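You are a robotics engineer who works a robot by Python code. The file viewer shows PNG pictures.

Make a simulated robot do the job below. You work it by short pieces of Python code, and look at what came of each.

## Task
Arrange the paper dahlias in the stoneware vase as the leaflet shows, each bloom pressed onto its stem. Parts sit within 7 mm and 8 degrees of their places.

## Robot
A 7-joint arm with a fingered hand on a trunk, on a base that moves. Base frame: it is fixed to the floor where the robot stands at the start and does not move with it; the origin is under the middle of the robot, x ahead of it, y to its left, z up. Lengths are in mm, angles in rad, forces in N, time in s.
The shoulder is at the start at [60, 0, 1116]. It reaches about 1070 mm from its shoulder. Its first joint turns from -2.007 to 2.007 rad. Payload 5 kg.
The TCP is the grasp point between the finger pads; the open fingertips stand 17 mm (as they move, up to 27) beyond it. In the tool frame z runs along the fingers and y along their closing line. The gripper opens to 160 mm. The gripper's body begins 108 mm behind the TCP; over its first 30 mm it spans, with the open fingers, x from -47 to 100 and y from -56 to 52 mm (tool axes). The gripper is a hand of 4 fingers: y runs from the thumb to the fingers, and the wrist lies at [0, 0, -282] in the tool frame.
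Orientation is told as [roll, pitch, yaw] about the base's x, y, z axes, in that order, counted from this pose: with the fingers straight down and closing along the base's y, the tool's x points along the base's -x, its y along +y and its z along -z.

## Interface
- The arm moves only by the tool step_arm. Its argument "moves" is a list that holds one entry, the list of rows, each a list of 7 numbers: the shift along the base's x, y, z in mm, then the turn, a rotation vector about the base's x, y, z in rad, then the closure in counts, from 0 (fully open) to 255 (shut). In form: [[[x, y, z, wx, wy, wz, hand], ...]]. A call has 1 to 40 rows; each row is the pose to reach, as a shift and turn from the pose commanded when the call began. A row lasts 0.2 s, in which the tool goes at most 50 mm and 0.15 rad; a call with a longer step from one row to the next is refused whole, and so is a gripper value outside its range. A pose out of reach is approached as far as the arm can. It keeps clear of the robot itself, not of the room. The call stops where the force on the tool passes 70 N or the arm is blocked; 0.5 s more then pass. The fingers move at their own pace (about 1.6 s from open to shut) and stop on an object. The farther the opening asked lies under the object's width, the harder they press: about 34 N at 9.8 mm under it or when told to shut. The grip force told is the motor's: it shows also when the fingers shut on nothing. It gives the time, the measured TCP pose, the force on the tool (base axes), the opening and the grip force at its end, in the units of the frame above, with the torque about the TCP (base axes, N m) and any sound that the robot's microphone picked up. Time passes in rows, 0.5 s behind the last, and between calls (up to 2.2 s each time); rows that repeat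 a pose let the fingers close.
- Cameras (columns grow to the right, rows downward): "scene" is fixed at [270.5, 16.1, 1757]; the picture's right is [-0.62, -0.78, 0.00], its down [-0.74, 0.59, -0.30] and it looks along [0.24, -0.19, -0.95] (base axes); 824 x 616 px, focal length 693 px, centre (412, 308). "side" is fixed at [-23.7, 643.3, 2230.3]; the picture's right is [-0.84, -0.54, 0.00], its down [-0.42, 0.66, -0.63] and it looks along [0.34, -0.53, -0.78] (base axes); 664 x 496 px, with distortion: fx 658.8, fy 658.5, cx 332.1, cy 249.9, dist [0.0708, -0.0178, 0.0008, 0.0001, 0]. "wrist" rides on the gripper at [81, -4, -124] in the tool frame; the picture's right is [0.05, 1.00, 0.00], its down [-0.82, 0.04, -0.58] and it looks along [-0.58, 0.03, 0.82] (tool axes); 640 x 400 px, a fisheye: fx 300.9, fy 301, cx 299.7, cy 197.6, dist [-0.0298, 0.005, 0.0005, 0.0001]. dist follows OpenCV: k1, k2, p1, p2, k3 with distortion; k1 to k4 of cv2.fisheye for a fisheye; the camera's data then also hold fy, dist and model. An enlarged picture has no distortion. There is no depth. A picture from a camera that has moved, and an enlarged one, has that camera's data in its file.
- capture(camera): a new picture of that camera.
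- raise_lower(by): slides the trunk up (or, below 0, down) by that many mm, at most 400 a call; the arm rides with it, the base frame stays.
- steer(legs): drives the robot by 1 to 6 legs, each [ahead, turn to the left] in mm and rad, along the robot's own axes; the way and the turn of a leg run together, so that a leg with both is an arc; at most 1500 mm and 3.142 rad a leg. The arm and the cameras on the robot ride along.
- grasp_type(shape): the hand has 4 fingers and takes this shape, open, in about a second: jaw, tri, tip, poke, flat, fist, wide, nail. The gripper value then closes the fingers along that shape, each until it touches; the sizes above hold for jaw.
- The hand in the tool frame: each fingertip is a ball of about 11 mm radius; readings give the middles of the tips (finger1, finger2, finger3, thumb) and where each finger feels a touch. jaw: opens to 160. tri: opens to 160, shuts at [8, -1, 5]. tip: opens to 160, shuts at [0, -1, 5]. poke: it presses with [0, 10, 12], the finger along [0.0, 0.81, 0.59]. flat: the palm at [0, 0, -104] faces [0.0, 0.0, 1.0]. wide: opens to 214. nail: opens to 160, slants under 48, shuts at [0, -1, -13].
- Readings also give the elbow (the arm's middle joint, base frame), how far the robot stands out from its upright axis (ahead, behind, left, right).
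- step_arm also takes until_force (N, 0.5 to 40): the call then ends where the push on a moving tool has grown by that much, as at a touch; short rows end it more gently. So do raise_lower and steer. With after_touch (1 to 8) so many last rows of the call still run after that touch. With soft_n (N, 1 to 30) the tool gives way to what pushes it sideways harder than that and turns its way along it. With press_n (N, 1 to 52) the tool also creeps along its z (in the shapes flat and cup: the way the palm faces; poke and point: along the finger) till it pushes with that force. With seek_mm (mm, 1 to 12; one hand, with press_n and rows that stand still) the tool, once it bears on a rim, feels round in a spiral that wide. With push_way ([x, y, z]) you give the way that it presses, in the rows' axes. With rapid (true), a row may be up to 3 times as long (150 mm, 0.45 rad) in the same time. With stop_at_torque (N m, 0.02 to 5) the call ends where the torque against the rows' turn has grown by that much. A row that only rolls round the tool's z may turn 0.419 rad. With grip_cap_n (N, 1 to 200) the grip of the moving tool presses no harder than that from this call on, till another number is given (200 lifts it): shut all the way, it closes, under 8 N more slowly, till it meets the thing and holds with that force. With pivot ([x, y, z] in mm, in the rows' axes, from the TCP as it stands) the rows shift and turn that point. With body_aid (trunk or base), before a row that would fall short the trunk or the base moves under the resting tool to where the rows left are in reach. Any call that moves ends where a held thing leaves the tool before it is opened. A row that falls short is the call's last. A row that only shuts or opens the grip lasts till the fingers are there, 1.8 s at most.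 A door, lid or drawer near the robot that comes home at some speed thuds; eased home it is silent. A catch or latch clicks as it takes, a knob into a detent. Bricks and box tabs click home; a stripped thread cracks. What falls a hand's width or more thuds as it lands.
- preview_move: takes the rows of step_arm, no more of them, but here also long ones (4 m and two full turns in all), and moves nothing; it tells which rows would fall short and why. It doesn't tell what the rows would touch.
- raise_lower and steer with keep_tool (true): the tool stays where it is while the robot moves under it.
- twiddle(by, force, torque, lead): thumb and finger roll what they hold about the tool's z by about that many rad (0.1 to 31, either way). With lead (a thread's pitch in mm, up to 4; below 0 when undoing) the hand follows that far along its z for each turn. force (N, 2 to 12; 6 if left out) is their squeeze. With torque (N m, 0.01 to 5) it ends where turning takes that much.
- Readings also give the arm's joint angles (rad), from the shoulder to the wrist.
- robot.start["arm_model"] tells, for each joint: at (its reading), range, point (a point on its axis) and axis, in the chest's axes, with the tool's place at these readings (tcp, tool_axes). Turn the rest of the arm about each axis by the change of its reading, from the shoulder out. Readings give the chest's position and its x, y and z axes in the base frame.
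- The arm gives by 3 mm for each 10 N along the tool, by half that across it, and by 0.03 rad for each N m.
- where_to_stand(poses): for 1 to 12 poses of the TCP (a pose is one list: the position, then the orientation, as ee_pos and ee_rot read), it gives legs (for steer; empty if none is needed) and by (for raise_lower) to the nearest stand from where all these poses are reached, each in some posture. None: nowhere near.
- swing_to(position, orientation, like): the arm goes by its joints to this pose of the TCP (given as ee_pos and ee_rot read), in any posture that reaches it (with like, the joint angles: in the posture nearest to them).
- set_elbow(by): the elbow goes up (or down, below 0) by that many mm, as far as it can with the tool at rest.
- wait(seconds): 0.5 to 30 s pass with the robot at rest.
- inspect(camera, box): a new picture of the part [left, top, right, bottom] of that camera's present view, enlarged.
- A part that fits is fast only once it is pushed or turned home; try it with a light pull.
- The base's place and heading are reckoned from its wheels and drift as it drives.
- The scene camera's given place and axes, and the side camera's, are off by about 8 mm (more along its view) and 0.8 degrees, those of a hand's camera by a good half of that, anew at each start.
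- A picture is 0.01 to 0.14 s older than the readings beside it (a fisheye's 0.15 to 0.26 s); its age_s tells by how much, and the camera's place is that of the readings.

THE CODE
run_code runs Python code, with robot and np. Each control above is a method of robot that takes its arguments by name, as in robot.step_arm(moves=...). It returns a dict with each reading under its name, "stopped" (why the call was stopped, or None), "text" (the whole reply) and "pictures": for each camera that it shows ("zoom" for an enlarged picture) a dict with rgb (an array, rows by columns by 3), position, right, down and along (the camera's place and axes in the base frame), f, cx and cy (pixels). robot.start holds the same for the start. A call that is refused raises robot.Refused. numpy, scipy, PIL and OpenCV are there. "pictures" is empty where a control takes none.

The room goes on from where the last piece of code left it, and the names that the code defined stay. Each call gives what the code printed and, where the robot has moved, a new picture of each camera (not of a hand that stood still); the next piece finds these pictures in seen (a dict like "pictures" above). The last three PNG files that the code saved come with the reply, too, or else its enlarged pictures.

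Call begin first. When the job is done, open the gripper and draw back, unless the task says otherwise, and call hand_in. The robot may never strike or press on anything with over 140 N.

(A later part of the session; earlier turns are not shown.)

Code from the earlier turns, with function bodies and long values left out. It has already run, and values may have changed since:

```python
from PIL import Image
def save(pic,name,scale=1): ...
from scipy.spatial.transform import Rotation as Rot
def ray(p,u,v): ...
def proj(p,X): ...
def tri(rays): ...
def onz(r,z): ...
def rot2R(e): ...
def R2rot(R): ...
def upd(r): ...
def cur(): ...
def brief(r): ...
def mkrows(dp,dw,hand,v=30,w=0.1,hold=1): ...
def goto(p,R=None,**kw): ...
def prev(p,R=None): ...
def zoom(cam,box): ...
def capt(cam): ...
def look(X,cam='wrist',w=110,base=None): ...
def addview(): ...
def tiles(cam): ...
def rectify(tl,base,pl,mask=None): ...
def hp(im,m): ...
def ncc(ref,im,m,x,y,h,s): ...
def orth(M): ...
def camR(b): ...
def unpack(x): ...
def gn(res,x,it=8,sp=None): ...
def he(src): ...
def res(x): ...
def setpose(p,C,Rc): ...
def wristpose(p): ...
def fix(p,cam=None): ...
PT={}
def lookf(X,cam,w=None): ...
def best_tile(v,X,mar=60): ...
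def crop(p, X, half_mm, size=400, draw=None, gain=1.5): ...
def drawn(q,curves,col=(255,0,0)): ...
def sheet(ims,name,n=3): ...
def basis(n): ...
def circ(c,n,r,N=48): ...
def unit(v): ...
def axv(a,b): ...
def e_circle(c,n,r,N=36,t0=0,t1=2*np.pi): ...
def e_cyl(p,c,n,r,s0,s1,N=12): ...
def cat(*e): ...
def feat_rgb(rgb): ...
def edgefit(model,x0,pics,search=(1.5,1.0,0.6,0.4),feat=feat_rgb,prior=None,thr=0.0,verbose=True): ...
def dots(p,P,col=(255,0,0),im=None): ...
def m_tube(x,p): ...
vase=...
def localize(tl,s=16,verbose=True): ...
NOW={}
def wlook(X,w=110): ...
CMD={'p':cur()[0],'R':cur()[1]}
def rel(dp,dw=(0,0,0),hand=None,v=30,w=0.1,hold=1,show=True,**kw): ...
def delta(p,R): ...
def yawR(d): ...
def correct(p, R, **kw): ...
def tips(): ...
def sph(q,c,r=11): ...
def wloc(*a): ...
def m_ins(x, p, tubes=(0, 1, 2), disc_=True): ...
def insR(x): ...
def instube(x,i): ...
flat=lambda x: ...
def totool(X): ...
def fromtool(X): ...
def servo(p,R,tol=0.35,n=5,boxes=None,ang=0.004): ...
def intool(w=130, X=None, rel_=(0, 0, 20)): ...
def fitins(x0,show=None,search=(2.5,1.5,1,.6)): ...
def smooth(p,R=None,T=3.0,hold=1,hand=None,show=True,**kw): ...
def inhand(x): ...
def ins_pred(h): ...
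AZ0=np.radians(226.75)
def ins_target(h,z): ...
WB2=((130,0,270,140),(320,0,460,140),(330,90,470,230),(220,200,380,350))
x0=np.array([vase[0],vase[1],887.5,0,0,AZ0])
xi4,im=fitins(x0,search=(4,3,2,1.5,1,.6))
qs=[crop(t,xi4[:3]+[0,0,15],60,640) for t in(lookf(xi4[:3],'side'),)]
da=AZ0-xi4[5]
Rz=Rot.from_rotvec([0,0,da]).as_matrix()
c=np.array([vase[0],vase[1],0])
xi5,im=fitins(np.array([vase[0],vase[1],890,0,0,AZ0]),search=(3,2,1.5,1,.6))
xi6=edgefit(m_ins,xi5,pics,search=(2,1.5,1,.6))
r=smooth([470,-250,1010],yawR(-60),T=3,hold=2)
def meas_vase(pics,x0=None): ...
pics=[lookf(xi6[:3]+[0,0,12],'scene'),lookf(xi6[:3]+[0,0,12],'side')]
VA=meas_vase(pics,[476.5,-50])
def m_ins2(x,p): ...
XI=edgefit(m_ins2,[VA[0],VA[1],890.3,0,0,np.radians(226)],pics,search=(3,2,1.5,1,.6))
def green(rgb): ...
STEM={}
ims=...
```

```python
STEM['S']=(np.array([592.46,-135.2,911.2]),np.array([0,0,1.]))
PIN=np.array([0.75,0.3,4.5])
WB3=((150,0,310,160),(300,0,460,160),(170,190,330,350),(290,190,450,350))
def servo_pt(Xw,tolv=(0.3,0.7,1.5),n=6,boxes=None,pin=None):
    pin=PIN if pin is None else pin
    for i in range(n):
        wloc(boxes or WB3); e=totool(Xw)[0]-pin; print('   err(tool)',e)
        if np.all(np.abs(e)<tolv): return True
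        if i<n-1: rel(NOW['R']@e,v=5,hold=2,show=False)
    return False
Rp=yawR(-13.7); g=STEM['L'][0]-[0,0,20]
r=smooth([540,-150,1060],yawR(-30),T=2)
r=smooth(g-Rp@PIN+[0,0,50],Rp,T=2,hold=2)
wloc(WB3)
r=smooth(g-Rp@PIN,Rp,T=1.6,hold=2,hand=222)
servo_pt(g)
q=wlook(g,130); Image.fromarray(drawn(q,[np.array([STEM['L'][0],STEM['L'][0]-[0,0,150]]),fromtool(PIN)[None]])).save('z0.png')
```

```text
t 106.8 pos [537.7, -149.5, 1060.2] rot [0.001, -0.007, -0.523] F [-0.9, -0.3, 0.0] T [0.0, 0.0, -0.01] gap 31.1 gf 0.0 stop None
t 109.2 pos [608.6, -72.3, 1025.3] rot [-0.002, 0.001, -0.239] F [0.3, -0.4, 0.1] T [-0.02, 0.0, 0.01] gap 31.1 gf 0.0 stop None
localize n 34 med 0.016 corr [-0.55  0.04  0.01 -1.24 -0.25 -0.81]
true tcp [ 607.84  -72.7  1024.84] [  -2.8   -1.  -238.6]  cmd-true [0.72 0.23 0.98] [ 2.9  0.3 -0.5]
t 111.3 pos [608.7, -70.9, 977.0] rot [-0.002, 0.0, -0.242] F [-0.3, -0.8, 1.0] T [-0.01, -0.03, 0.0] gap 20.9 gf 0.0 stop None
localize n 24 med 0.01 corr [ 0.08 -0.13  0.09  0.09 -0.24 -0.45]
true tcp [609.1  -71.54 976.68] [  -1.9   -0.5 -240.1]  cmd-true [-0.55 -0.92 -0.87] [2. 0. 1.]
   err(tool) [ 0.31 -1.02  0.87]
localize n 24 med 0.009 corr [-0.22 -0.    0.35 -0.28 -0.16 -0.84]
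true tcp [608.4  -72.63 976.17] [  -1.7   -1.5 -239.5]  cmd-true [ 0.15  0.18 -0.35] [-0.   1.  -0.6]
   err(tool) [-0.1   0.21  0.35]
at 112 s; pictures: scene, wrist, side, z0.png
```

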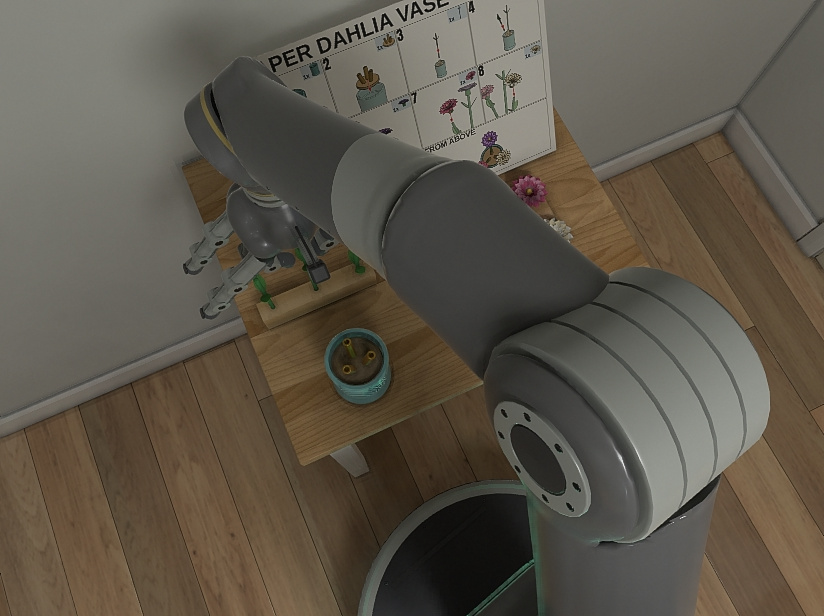

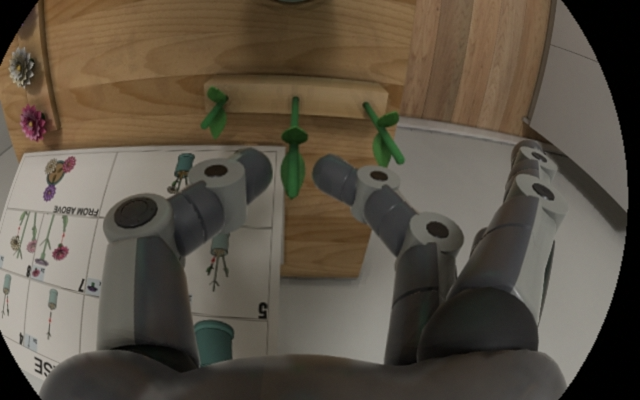

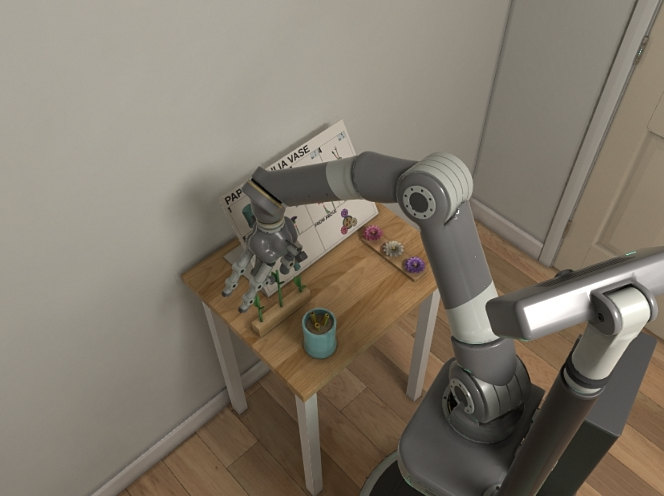

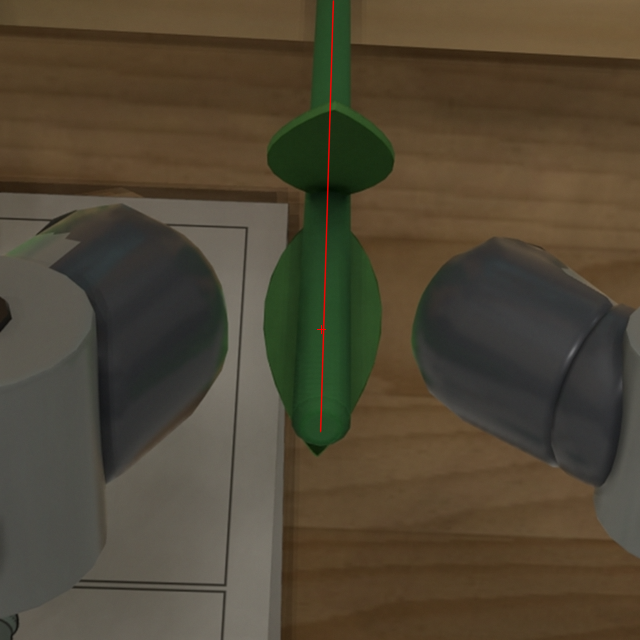

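```python
r=rel([0,0,0],hand=238,hold=1,grip_cap_n=6)
r=rel([0,0,0],hand=255,hold=4,grip_cap_n=6); print(r['fingertips'])
r=rel([0,0,0],hold=3,grip_cap_n=9); print(r['fingertips'])
wloc(WB3); print(totool(g))
q=wlook(g,130); q2=crop(lookf(g-[0,0,30],'side'),g-[0,0,30],60,640)
ln=np.array([STEM['L'][0],STEM['L'][0]-[0,0,150]])
sheet([drawn(q,[ln]),drawn(q2,[ln])],'z0.png',2)
```

```text
t 113.3 pos [608.4, -72.3, 976.8] rot [0.0, -0.001, -0.24] F [-0.8, -0.6, 0.2] T [-0.01, -0.01, -0.03] gap 9.9 gf 0.0 stop None
t 115.2 pos [608.4, -72.3, 976.8] rot [0.0, -0.001, -0.24] F [0.9, 0.1, 0.6] T [0.0, -0.01, 0.0] gap 1.1 gf 5.7 stop None
    touch [None, [-0.6, 2.3, 7.0], None, [-0.1, -2.9, 3.6]]
[[29.7, 104.0, 1.0], [0.9, 10.4, 6.5], [-30.0, 97.0, 3.1], [-0.2, -14.3, 3.5]]
t 116.2 pos [608.4, -72.3, 976.8] rot [0.0, -0.001, -0.24] F [-0.2, -0.9, 0.5] T [0.0, 0.0, -0.03] gap 0.3 gf 9.1 stop None
    touch [None, [0.6, 3.5, 6.2], None, [-0.3, -3.9, 3.8]]
[[29.3, 95.7, 3.9], [0.5, 10.8, 5.5], [-29.9, 94.7, 3.4], [-1.0, -13.2, 3.9]]
localize n 24 med 0.009 corr [-0.39 -0.27  0.24 -0.34 -0.04 -0.62]
true tcp [608.35 -72.76 976.13] [  -1.2   -1.5 -239.6]  cmd-true [0.05 0.13 0.04] [-0.4  0.2  0.1]
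[[0.63 0.65 4.81]]
at 116 s; pictures: scene, wrist, side, z0.png
```

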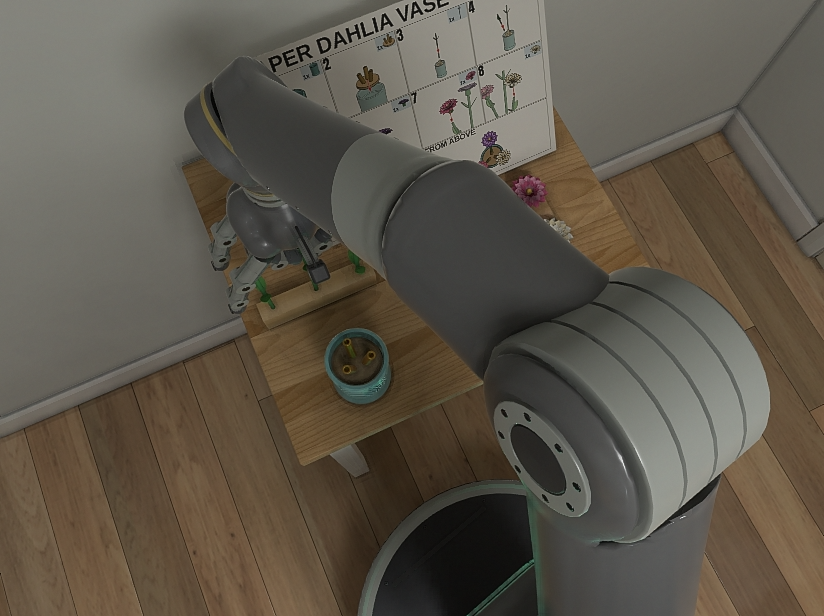

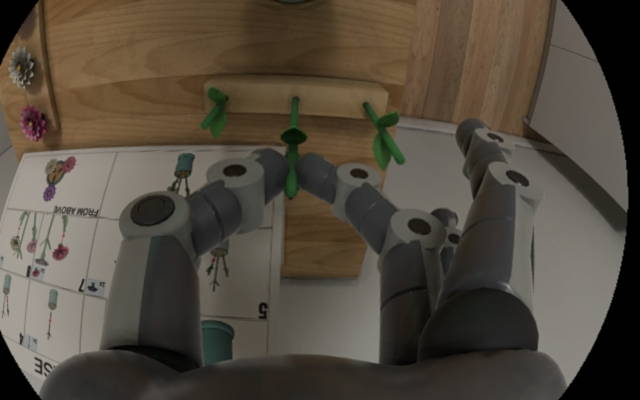

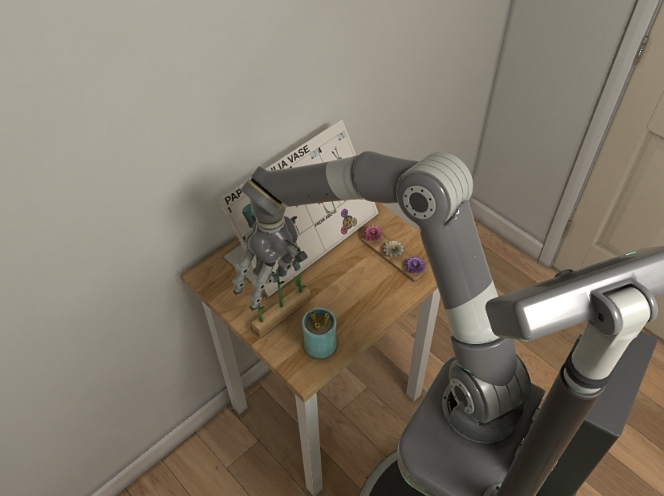

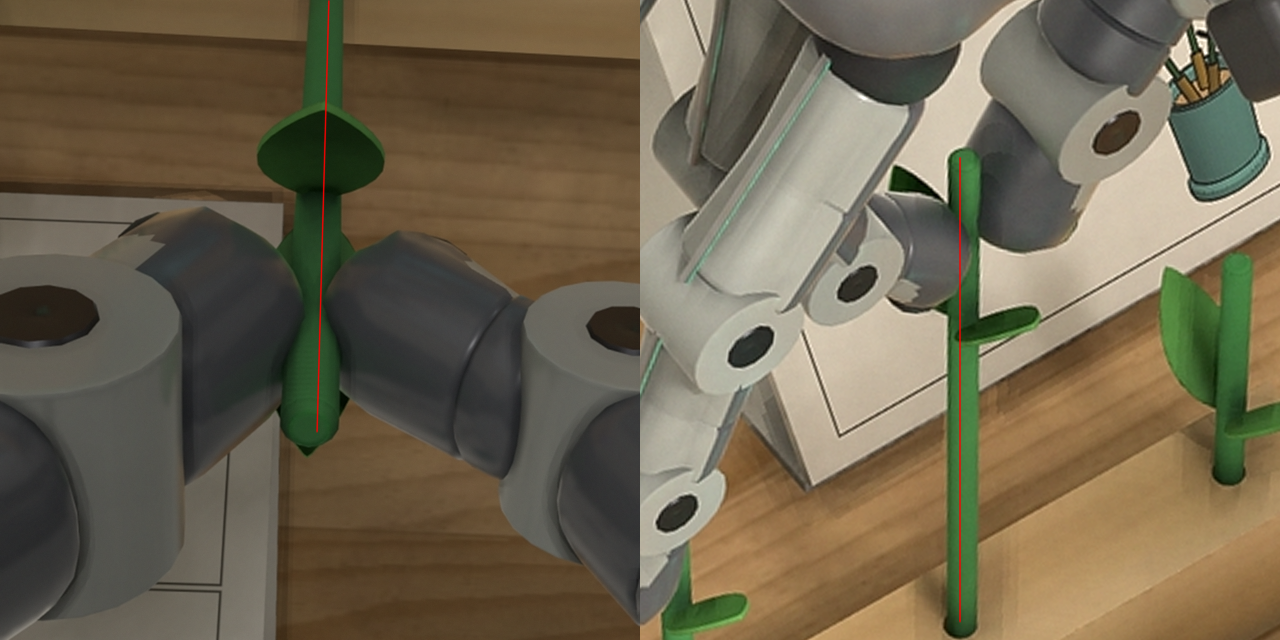

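```python
r=rel([0,0,20],v=2.5,hold=1,until_force=5); print(r['fingertips'])
if not r['stopped']: r=rel([0,0,40],v=4,hold=2,until_force=5); print(r['fingertips'])
wloc(WB3)
mid=fromtool([0,0,75])
pics=[wlook(mid,170),lookf(mid,'scene',190),lookf(mid,'side',130)]
ln=fromtool([[.75,0,-15.5],[.75,0,165]])
sheet([drawn(q,[ln]) for q in [crop(t,mid,105,640) for t in pics]],'z0.png',3)
```

```text
t 118.2 pos [607.5, -72.2, 995.7] rot [0.0, -0.001, -0.24] F [0.6, -0.4, 1.0] T [0.01, 0.0, -0.02] gap 0.3 gf 8.6 stop None
    touch [None, [-0.1, 3.6, 5.5], None, [-0.1, -2.9, 3.4]]
[[29.3, 95.7, 3.9], [0.5, 10.8, 5.5], [-29.9, 94.7, 3.4], [-1.0, -13.2, 3.9]]
t 120.8 pos [608.6, -73.5, 1036.6] rot [0.0, -0.001, -0.239] F [-0.7, -0.3, -0.6] T [-0.06, 0.0, 0.02] gap 0.2 gf 8.6 stop None
    touch [None, [-0.1, 1.7, 6.2], None, [-0.3, -3.1, 5.0]]
[[29.3, 95.7, 3.9], [0.5, 10.8, 5.5], [-29.9, 94.7, 3.4], [-1.0, -13.2, 3.9]]
localize n 34 med 0.015 corr [ 0.41  1.35 -0.05 -1.24 -0.79  0.37]
true tcp [ 608.74  -72.98 1036.43] [  -1.8   -2.9 -239.7]  cmd-true [-0.4   0.22 -0.3 ] [0.9 1.2 0.1]
at 121 s; pictures: scene, wrist, side, z0.png
```

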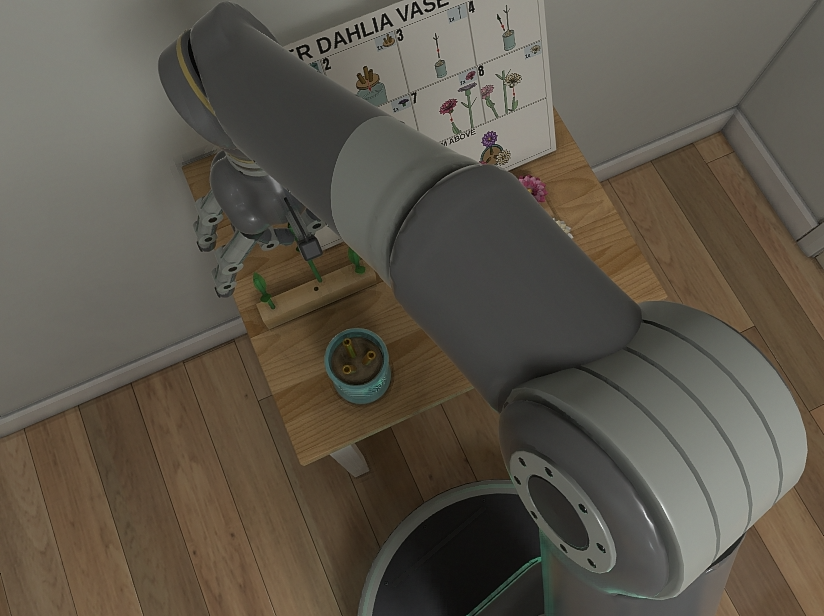

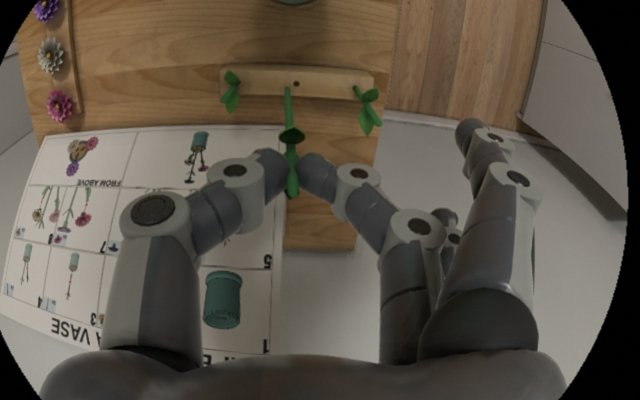

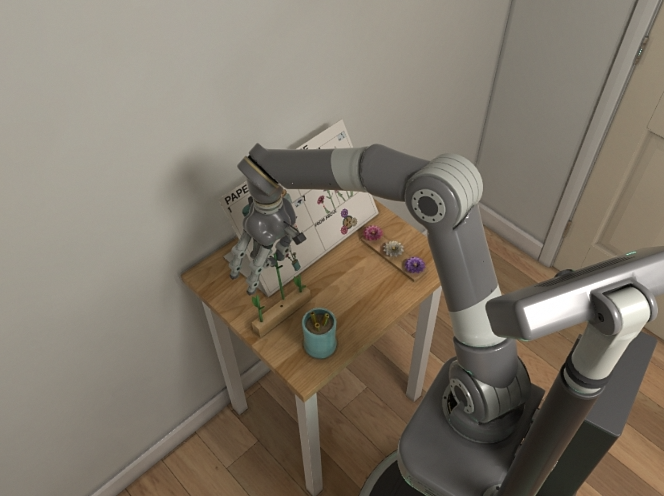

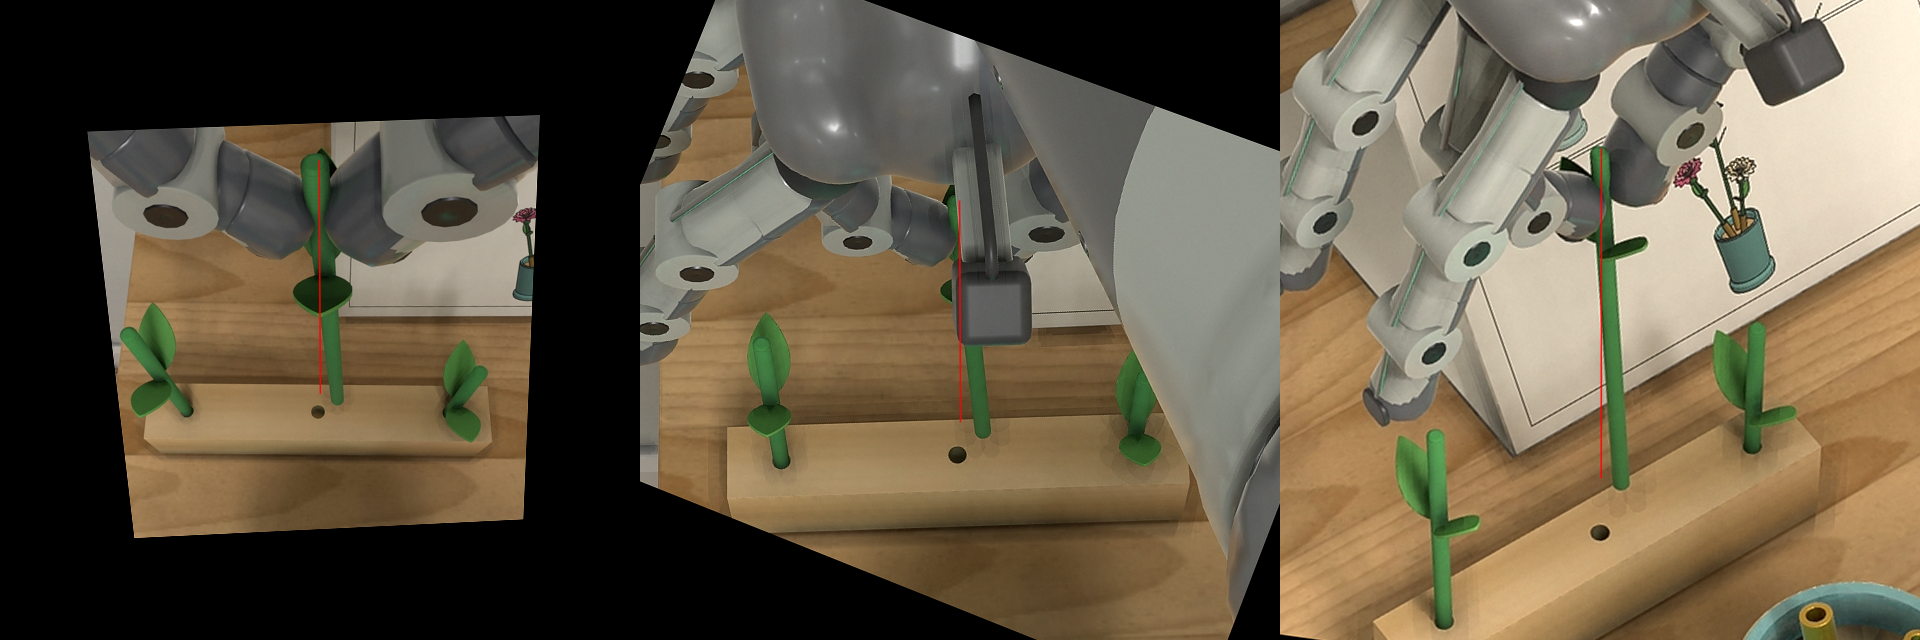

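```python
def e_arc(p,c,n,r,side=1,N=9,span=1.2):
    c=np.array(c,float);n=unit(n); v=p['position']-c; v=unit(v-n*(v@n))*side; w=np.cross(n,v)
    t=np.linspace(-span,span,N)[:,None]; return c+r*(np.cos(t)*v+np.sin(t)*w),-np.sin(t)*v+np.cos(t)*w
def isgreen(p,X):
    uv=proj(p,X); h,w=p['rgb'].shape[:2]; ok=(uv[:,0]>2)&(uv[:,1]>2)&(uv[:,0]<w-2)&(uv[:,1]<h-2)
    c=p['rgb'][np.clip(uv[:,1].astype(int),0,h-1),np.clip(uv[:,0].astype(int),0,w-1)].astype(float)+3
    return ok&(c[:,1]>1.3*c[:,0])&(c[:,1]>1.25*c[:,2])
def fit_held(tip,pinch,pics,search=(3,2,1.2,.7),name='z0.png',s0=3,arc=True):
    # x: shoulder of lower end (3), the axis passes through the pinch point shifted by x[3:5] in tool x,y
    Rt_=NOW['R']
    def geo(x):
        top=pinch+Rt_[:,0]*x[3]+Rt_[:,1]*x[4]; return x[:3],unit(top-x[:3]),np.linalg.norm(top-x[:3])
    def mm(x,p):
        c,n,L=geo(x); E=[e_cyl(p,c,n,2.93,s0,max(L-40,30),24)]
        if arc: E.append(e_arc(p,c,n,2.93))
        return cat(*E)
    x=edgefit(mm,[*tip,0,0],pics,search=search,feat=green,thr=0.06,prior=lambda x:np.r_[x[3:5]*0.3,(x[:3]-tip)*0.01])
    c,n,L=geo(x); print('tip',c,'tool',totool(c)[0],'axis tool',(-n@Rt_)*1000,'L',round(L,1),'pinch off',x[3:])
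    if name: sheet([dots(q,mm(x,q)[0]) for q in [crop(t,c+n*20,36,500) for t in pics]],name,len(pics))
    return c,n
qs=[crop(t,mid,105,640) for t in pics]
tip,e=tri([ray(qs[0],337,399),ray(qs[1],983-640,432),ray(qs[2],1621-1280,484)]); print(tip,e)
pp=[wlook(tip+[0,0,40],90),lookf(tip+[0,0,30],'scene'),lookf(tip+[0,0,30],'side')]
c,n=fit_held(tip,fromtool([.75,0,4.5]),pp,search=(1.5,1,.6))
```

```text
[606.3  -80.94 861.83] [0.4, 0.3, 0.1]
n 149 of 171 med 0.065
tip [606.18 -81.02 862.63] tool [  1.09  -8.1  173.81] axis tool [  0.33 -48.66 998.82] L 169.5 pinch off [0.29 0.14]
at 121 s; pictures: z0.png
```

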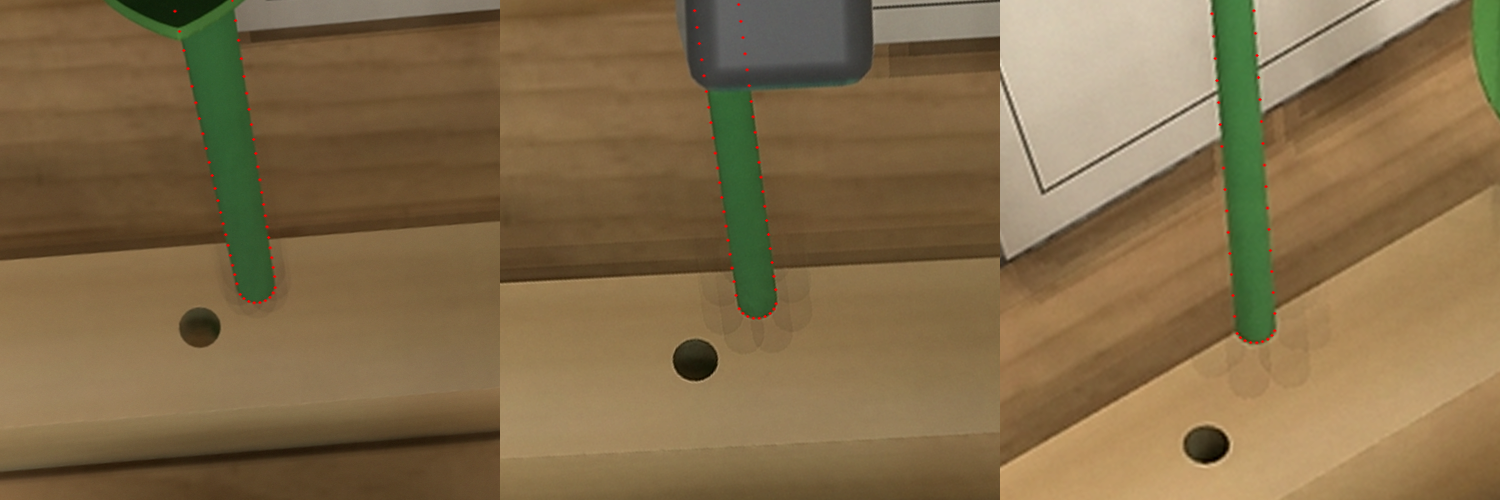

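```python
def frame(z,xh):
    z=unit(z); x=unit(np.array(xh)-z*(np.array(xh)@z)); return np.stack([x,np.cross(z,x),z],1)
def azv(d): return np.array([np.cos(np.radians(d)),np.sin(np.radians(d)),0])
HELD={}
def sethold(c,n): HELD.update(tip=totool(c)[0],ax=-n@NOW['R'])
def stem_target(i,xaz,gap):
    m,n=instube(XI,i); Rt_=frame(-n,azv(xaz))@frame(HELD['ax'],[1,0,0]).T
    return m+n*gap-Rt_@HELD['tip'],Rt_
sethold(c,n)
azL=np.degrees(XI[5])+120; pT,RT=stem_target(1,azL+90,25); print(pT,np.degrees(R2rot(RT)))
r=smooth(CMD['p']+[-10,0,100],T=2.4)
prev(pT,RT)
r=smooth(pT,RT,T=5,hold=3); print(r['joint angles'])
wloc(WB3)
tip=fromtool(HELD['tip']); m,nt=instube(XI,1)
pp=[wlook(tip+[0,0,15],100),lookf(tip+[0,0,20],'scene'),lookf(tip+[0,0,20],'side')]
sheet([drawn(q,[np.array([tip,fromtool([.75,0,4.5])]),circ(m,nt,3.3)]) for q in [crop(t,tip,50,600) for t in pp]],'z0.png',3)
```

```text
[ 547.1   -59.24 1115.5 ] [-12.1    0.08 -96.96]
t 123.6 pos [597.9, -74.3, 1135.9] rot [0.0, -0.001, -0.239] F [0.1, -0.2, -0.9] T [0.0, 0.03, 0.03] gap 0.2 gf 8.8 stop None
    touch [None, [0.0, 3.5, 6.0], None, [-0.7, -2.9, 5.5]]
every row is in reach
fingertips at the last pose, as now bent (base frame): [[642.0, -40.0, 1092.0], [556.0, -60.0, 1107.0], [634.0, -100.0, 1092.0], [533.0, -58.0, 1114.0]]
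t 129.2 pos [547.1, -59.0, 1115.9] rot [-0.208, -0.001, -1.693] F [0.2, -0.5, -0.5] T [0.02, -0.03, -0.04] gap 0.2 gf 8.7 stop None
    touch [None, [-0.2, 3.2, 6.1], None, [0.3, -2.8, 5.2]]
[0.363, 0.339, 0.309, 1.546, -0.646, 1.785, -0.476]
localize n 52 med 0.012 corr [ 0.35 -0.22 -0.65 -0.51 -0.18 -0.09]
true tcp [ 546.18  -59.31 1114.56] [ -207.5    -1.3 -1691.9]  cmd-true [0.91 0.07 0.94] [ 3.2  3.4 -0.4]
at 129 s; pictures: scene, wrist, side, z0.png
```

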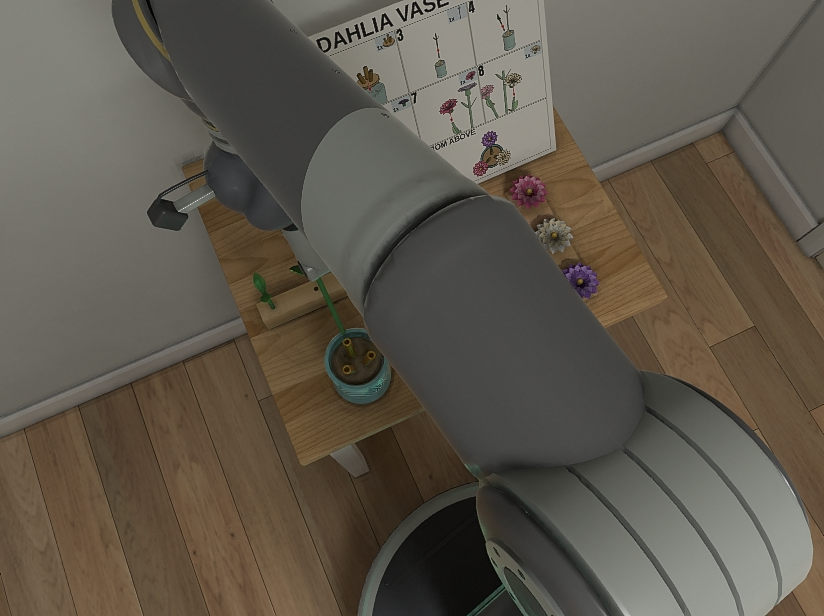

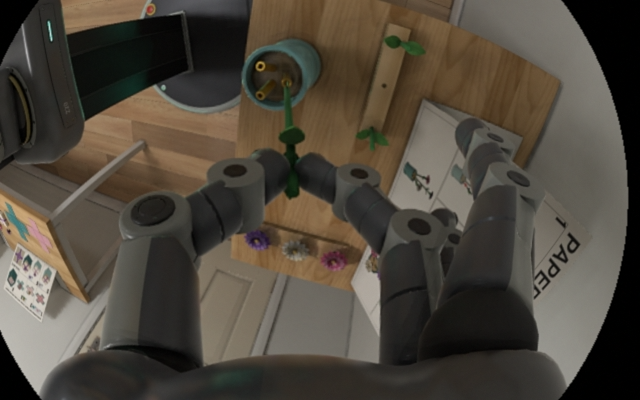

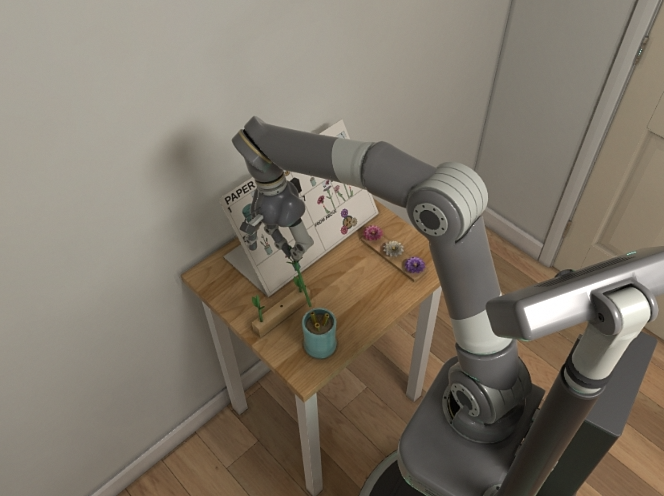

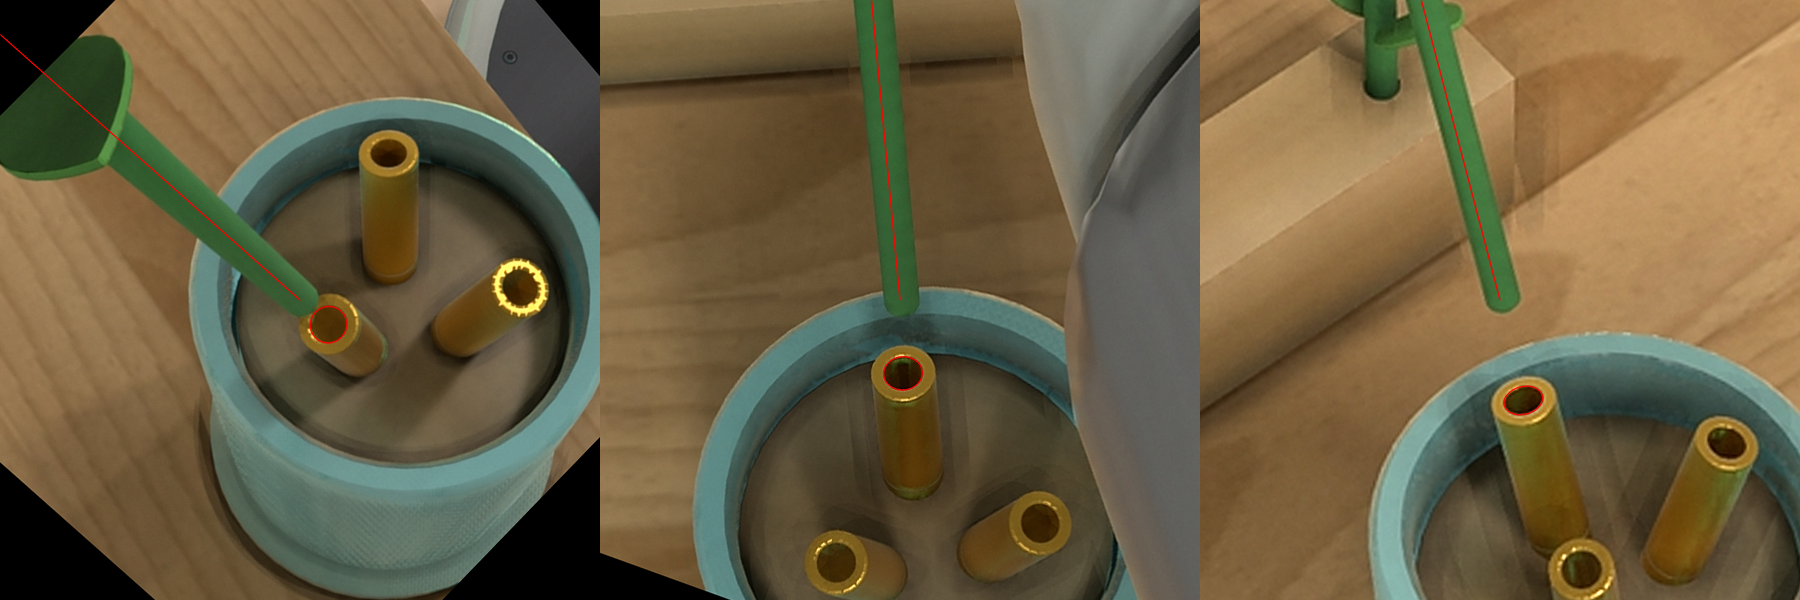

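```python
def meas_held(cams=('wrist','scene','side'),name='z0.png',search=(2,1.2,.7),**kw):
    tip=fromtool(HELD['tip']); n0=-NOW['R']@HELD['ax']
    pp=[wlook(tip+n0*20,100) if c=='wrist' else lookf(tip+n0*25,c) for c in cams]
    c,n=fit_held(tip,fromtool([.75,0,4.5]),pp,search=search,name=name,**kw); sethold(c,n); return c,n
def tube_err(i,c,n):
    m,nt=instube(XI,i); d=c-m; gap=d@nt; lat=d-gap*nt
    print('   gap %.2f'%gap,'lat',lat,'|%.2f|'%np.linalg.norm(lat),'angle %.2f deg'%np.degrees(np.arccos(min(1,n@nt)))); return gap,lat,nt
def stem_servo(i,gaps,cams=('wrist','scene','side'),tol=0.35):
    for k,gp in enumerate(gaps):
        c,n=meas_held(cams); gap,lat,nt=tube_err(i,c,n)
        if abs(gap-gaps[-1])<1.5 and np.linalg.norm(lat)<tol: return True
        rel(-lat+(gp-gap)*nt,v=4,hold=2,show=False); wloc(WB3)
    c,n=meas_held(cams); gap,lat,nt=tube_err(i,c,n); return np.linalg.norm(lat)<tol
ok=stem_servo(1,[12,7,4,4,4]); print(ok)
```

```text
n 158 of 171 med 0.066
tip [502.54 -53.41 946.12] tool [  0.8   -8.39 173.89] axis tool [  1.97 -50.22 998.74] L 169.6 pinch off [-0.28  0.12]
   gap 23.76 lat [-0.37 -0.92  0.07] |1.00| angle 0.14 deg
localize n 54 med 0.013 corr [-0.7   0.89  0.22 -0.19  0.53  0.98]
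true tcp [ 543.46  -57.83 1103.39] [ -207.6    -1.6 -1691. ]  cmd-true [ 0.09 -0.17 -0.26] [ 0.3 -0.2 -0.9]
n 157 of 171 med 0.049
tip [499.91 -51.52 935.63] tool [  1.31  -8.47 173.22] axis tool [  2.01 -50.51 998.72] L 168.9 pinch off [0.22 0.07]
   gap 12.89 lat [-0.23  0.61  0.08] |0.66| angle 0.13 deg
localize n 57 med 0.011 corr [-1.42  0.79 -0.03 -0.03 -0.34 -0.12]
true tcp [ 541.42  -58.41 1097.31] [ -207.7    -1.1 -1691.2]  cmd-true [0.77 0.17 0.3 ] [-0.6 -0.   0.2]
n 157 of 171 med 0.095
tip [498.2  -51.98 930.65] tool [  1.37  -8.37 172.09] axis tool [  2.92 -50.2  998.73] L 167.8 pinch off [0.13 0.06]
   gap 7.65 lat [-0.61 -0.02  0.16] |0.63| angle 0.11 deg
localize n 55 med 0.013 corr [-1.15 -0.92  0.11 -0.63  0.89 -0.13]
true tcp [ 541.58  -59.08 1094.09] [ -207.6    -1.1 -1691.7]  cmd-true [-0.48  0.81 -0.47] [0.  0.1 0.5]
n 158 of 171 med 0.072
tip [498.09 -52.28 926.45] tool [  1.69  -8.49 173.1 ] axis tool [  1.88 -50.33 998.73] L 168.8 pinch off [0.62 0.  ]
   gap 3.58 lat [ 0.32 -0.46 -0.1 ] |0.57| angle 0.13 deg
localize n 56 med 0.013 corr [-0.66 -0.48 -0.25 -0.43  0.67  0.83]
true tcp [ 542.03  -58.64 1093.83] [ -207.1    -1.1 -1691.5]  cmd-true [-0.67 -0.01  0.77] [ 0.1  0.5 -0.2]
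n 157 of 171 med 0.049
tip [498.45 -52.31 925.8 ] tool [  1.22  -8.53 173.48] axis tool [  1.53 -50.95 998.7 ] L 169.2 pinch off [0.21 0.09]
   gap 3.05 lat [ 0.82 -0.5  -0.23] |0.99| angle 0.13 deg
localize n 57 med 0.015 corr [-0.39  0.63 -0.14 -0.67  1.33  1.89]
true tcp [ 541.21  -57.9  1095.93] [ -206.3    -1.3 -1691.3]  cmd-true [ 0.23 -0.27 -0.95] [ 0.2  0.8 -0.2]
n 159 of 171 med 0.061
tip [497.76 -51.64 927.89] tool [  1.2   -8.53 173.46] axis tool [  1.67 -51.1  998.69] L 169.2 pinch off [0.17 0.11]
   gap 4.87 lat [-0.33  0.23  0.1 ] |0.41| angle 0.17 deg
False
at 133 s; pictures: scene, wrist, side, z0.png
```

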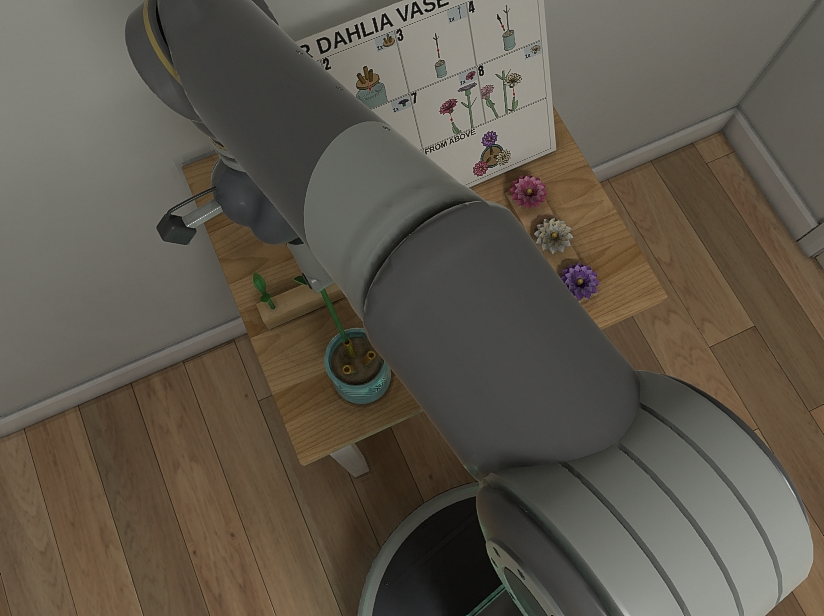

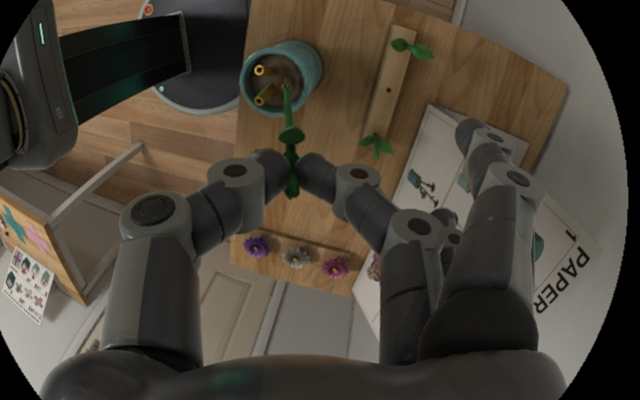

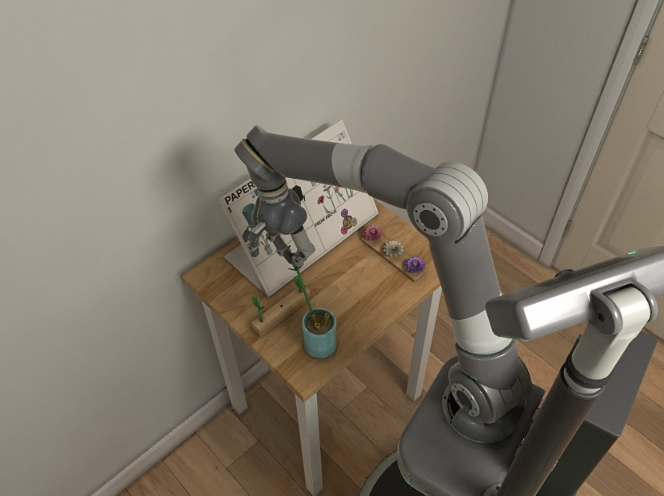

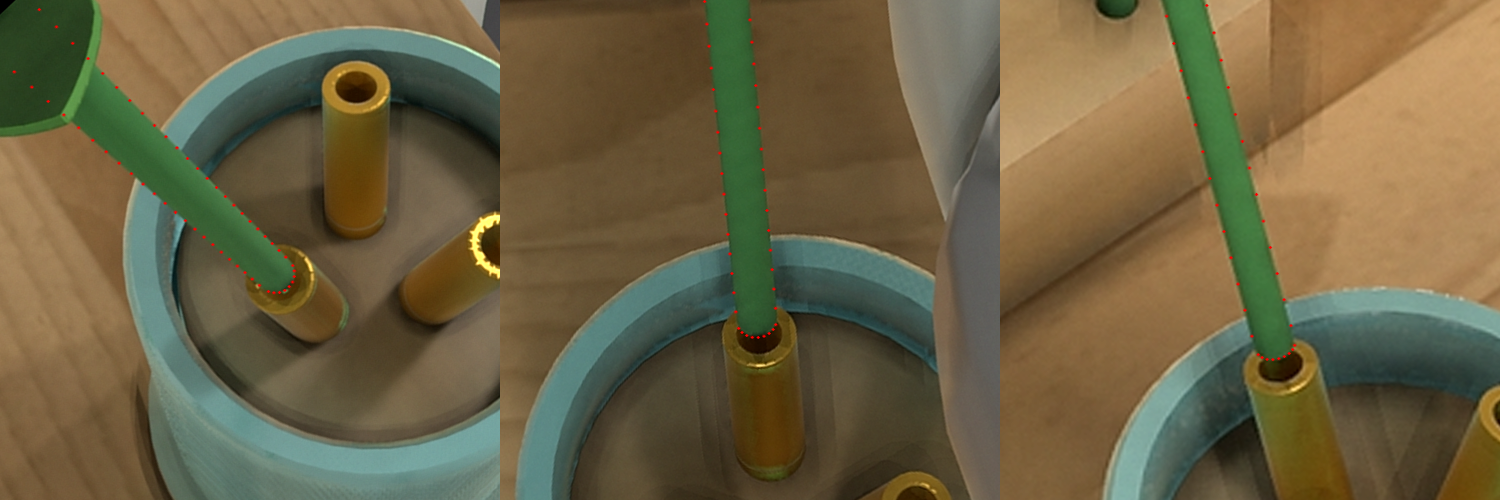

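```python
m,nt=instube(XI,1)
r=rel(-12*nt+[0.15,-0.1,0],v=1,hold=1,until_force=3)
wloc(WB3)
tip=fromtool(HELD['tip']); print('pred gap',(tip-m)@nt)
pp=[wlook(m+nt*15,100),lookf(m+nt*20,'scene'),lookf(m+nt*20,'side')]
sheet([drawn(q,[np.array([tip,fromtool([.75,0,4.5])]),circ(m,nt,5.4)]) for q in [crop(t,m+nt*10,36,500) for t in pp]],'z0.png',3)
```

```text
t 136.2 pos [538.7, -56.5, 1084.2] rot [-0.208, -0.001, -1.691] F [-0.1, 0.1, 1.5] T [-0.01, 0.02, 0.0] gap 0.2 gf 9.1 stop None
    touch [None, [0.2, 3.0, 6.1], None, [-0.5, -3.7, 4.4]]
localize n 57 med 0.014 corr [ 0.13 -0.5   0.41 -0.7  -0.75  1.58]
true tcp [ 538.35  -57.54 1084.79] [ -207.8    -1.2 -1691.7]  cmd-true [-0.04 -0.06 -0.45] [-0.2 -1.5  0.4]
pred gap -6.642951998392898
at 136 s; pictures: scene, wrist, side, z0.png
```

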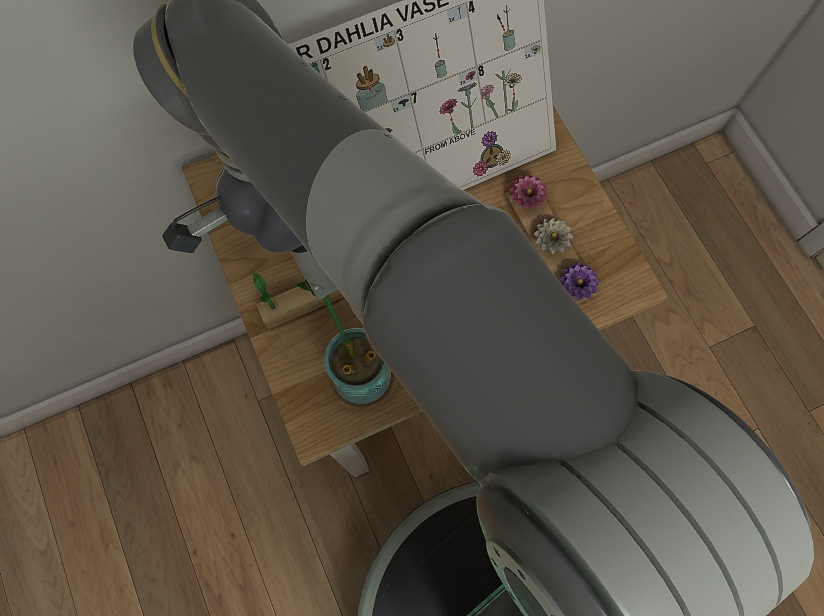

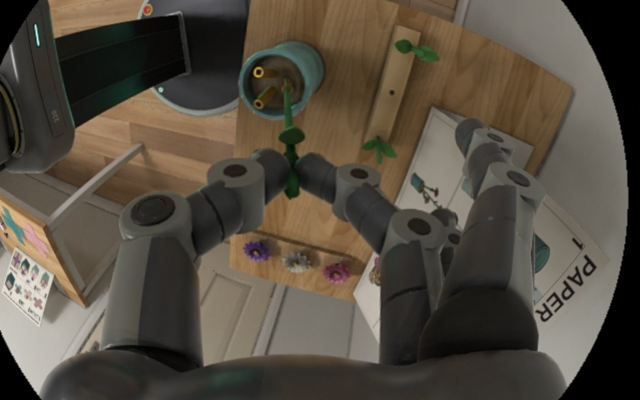

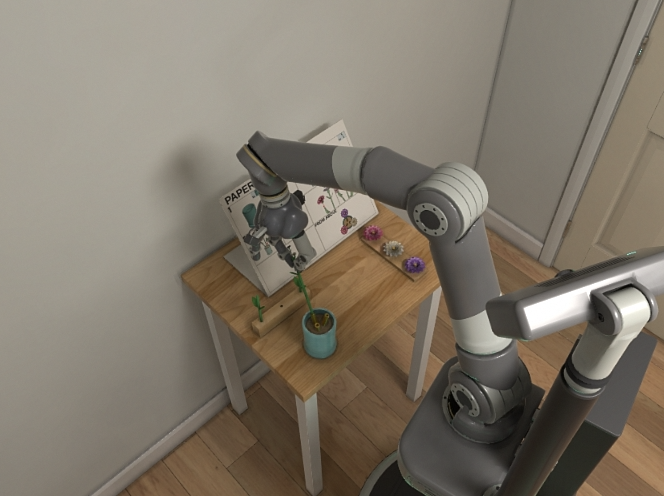

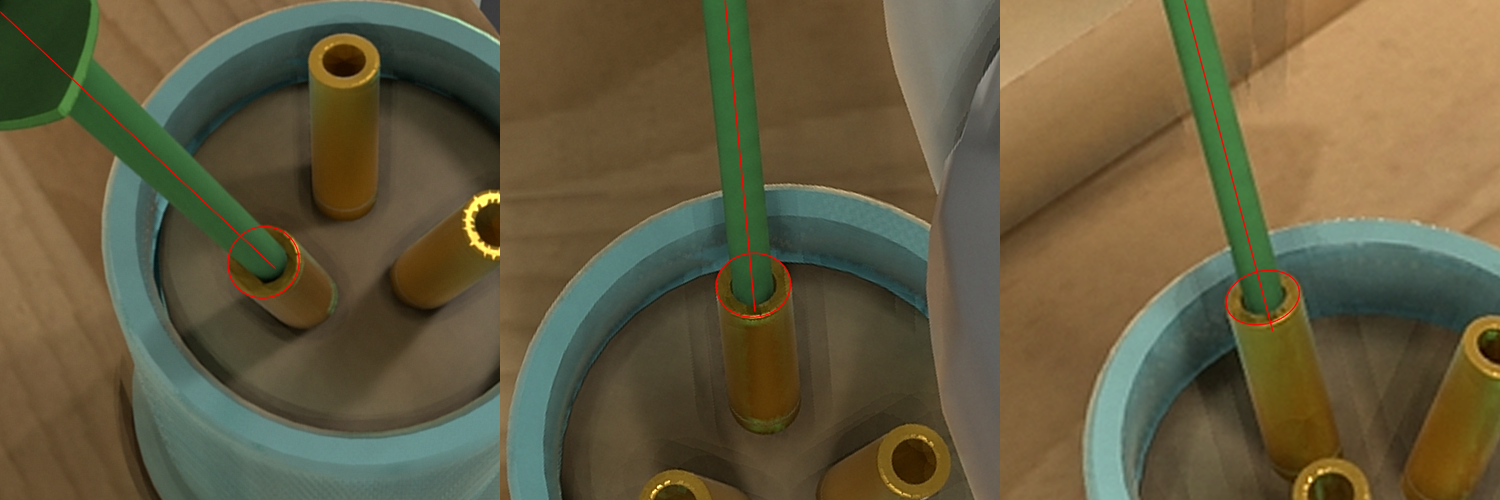

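```python
def along_tube(i,d):
    # shift that moves the pinch d mm down the tube's axis and back onto that axis
    m,nt=instube(XI,i); q=fromtool([1.0,0.1,4.5])-m; lat=q-nt*(q@nt); return -lat-d*nt
def depth(i):
    m,nt=instube(XI,i); return -(fromtool(HELD['tip'])-m)@nt
r=rel(along_tube(1,33),v=1.5,hold=1,until_force=4); print(r['text'])
wloc(WB3); print('depth of shoulder',depth(1))
pp=[wlook(fromtool([0,0,30]),160),lookf(m+nt*70,'scene',170),lookf(m+nt*70,'side',130)]
sheet([drawn(q,[np.array([m,m+nt*160]),circ(m,nt,5.4)]) for q in [pp[0]]+[crop(t,m+nt*70,100,640) for t in pp[1:]]],'z0.png',3)
```

```text
t 140.6 pos [532.2, -55.5, 1060.7] rot [-0.208, -0.001, -1.691] F [1.1, 0.1, 2.7] T [-0.02, 0.04, 0.0] gap 0.2 gf 8.8 stop stopped in row 19: the force on the tool changed by as much as was asked; the commanded pose now lies on the row's line, as far along as the tool got
    touch [None, [0.5, 3.2, 5.7], None, [0.8, -2.5, 5.4]]
time_s: 140.6
ee_pos: [532.2, -55.5, 1060.7]
ee_rot: [-0.208, -0.001, -1.691]
force: [1.1, 0.1, 2.7]
torque: [-0.02, 0.04, 0.0]
finger_gap: 0.2
grasp_force: 8.8
shape: tip
fingertips: [[29.3, 95.7, 3.9], [0.5, 10.8, 5.5], [-29.9, 94.7, 3.4], [-1.0, -13.2, 3.9]]
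touch: [-, [0.5, 3.2, 5.7], -, [0.8, -2.5, 5.4]]
joint angles: [0.365, 0.34, 0.304, 1.682, -0.567, 1.6, -0.391]
elbow: [217.9, -48.3, 1469.1]
joints allow a turn about the tool's z of: [3.491, -2.793]
trunk travel left (down, up): [-725.0, 265.0]
robot x, y, heading: [-2.0, -1.2, 0.005]
stands out: [657.0, 302.0, 345.0, 345.0]
chest position: [-0.1, -0.7, 1115.5]
chest axes: [[1.0, 0.0, 0.0], [0.0, 1.0, 0.0], [0.0, 0.0, 1.0]]
stopped in row 19: the force on the tool changed by as much as was asked; the commanded pose now lies on the row's line, as far along as the tool got
localize n 59 med 0.015 corr [ 0.45 -0.2   0.63 -0.56  0.93  0.73]
true tcp [ 532.31  -56.78 1061.16] [ -206.5    -1.2 -1691.3]  cmd-true [-0.11  1.28 -0.46] [0.4 1.5 0.3]
depth of shoulder 31.035633149055112
at 141 s; pictures: scene, wrist, side, z0.png
```

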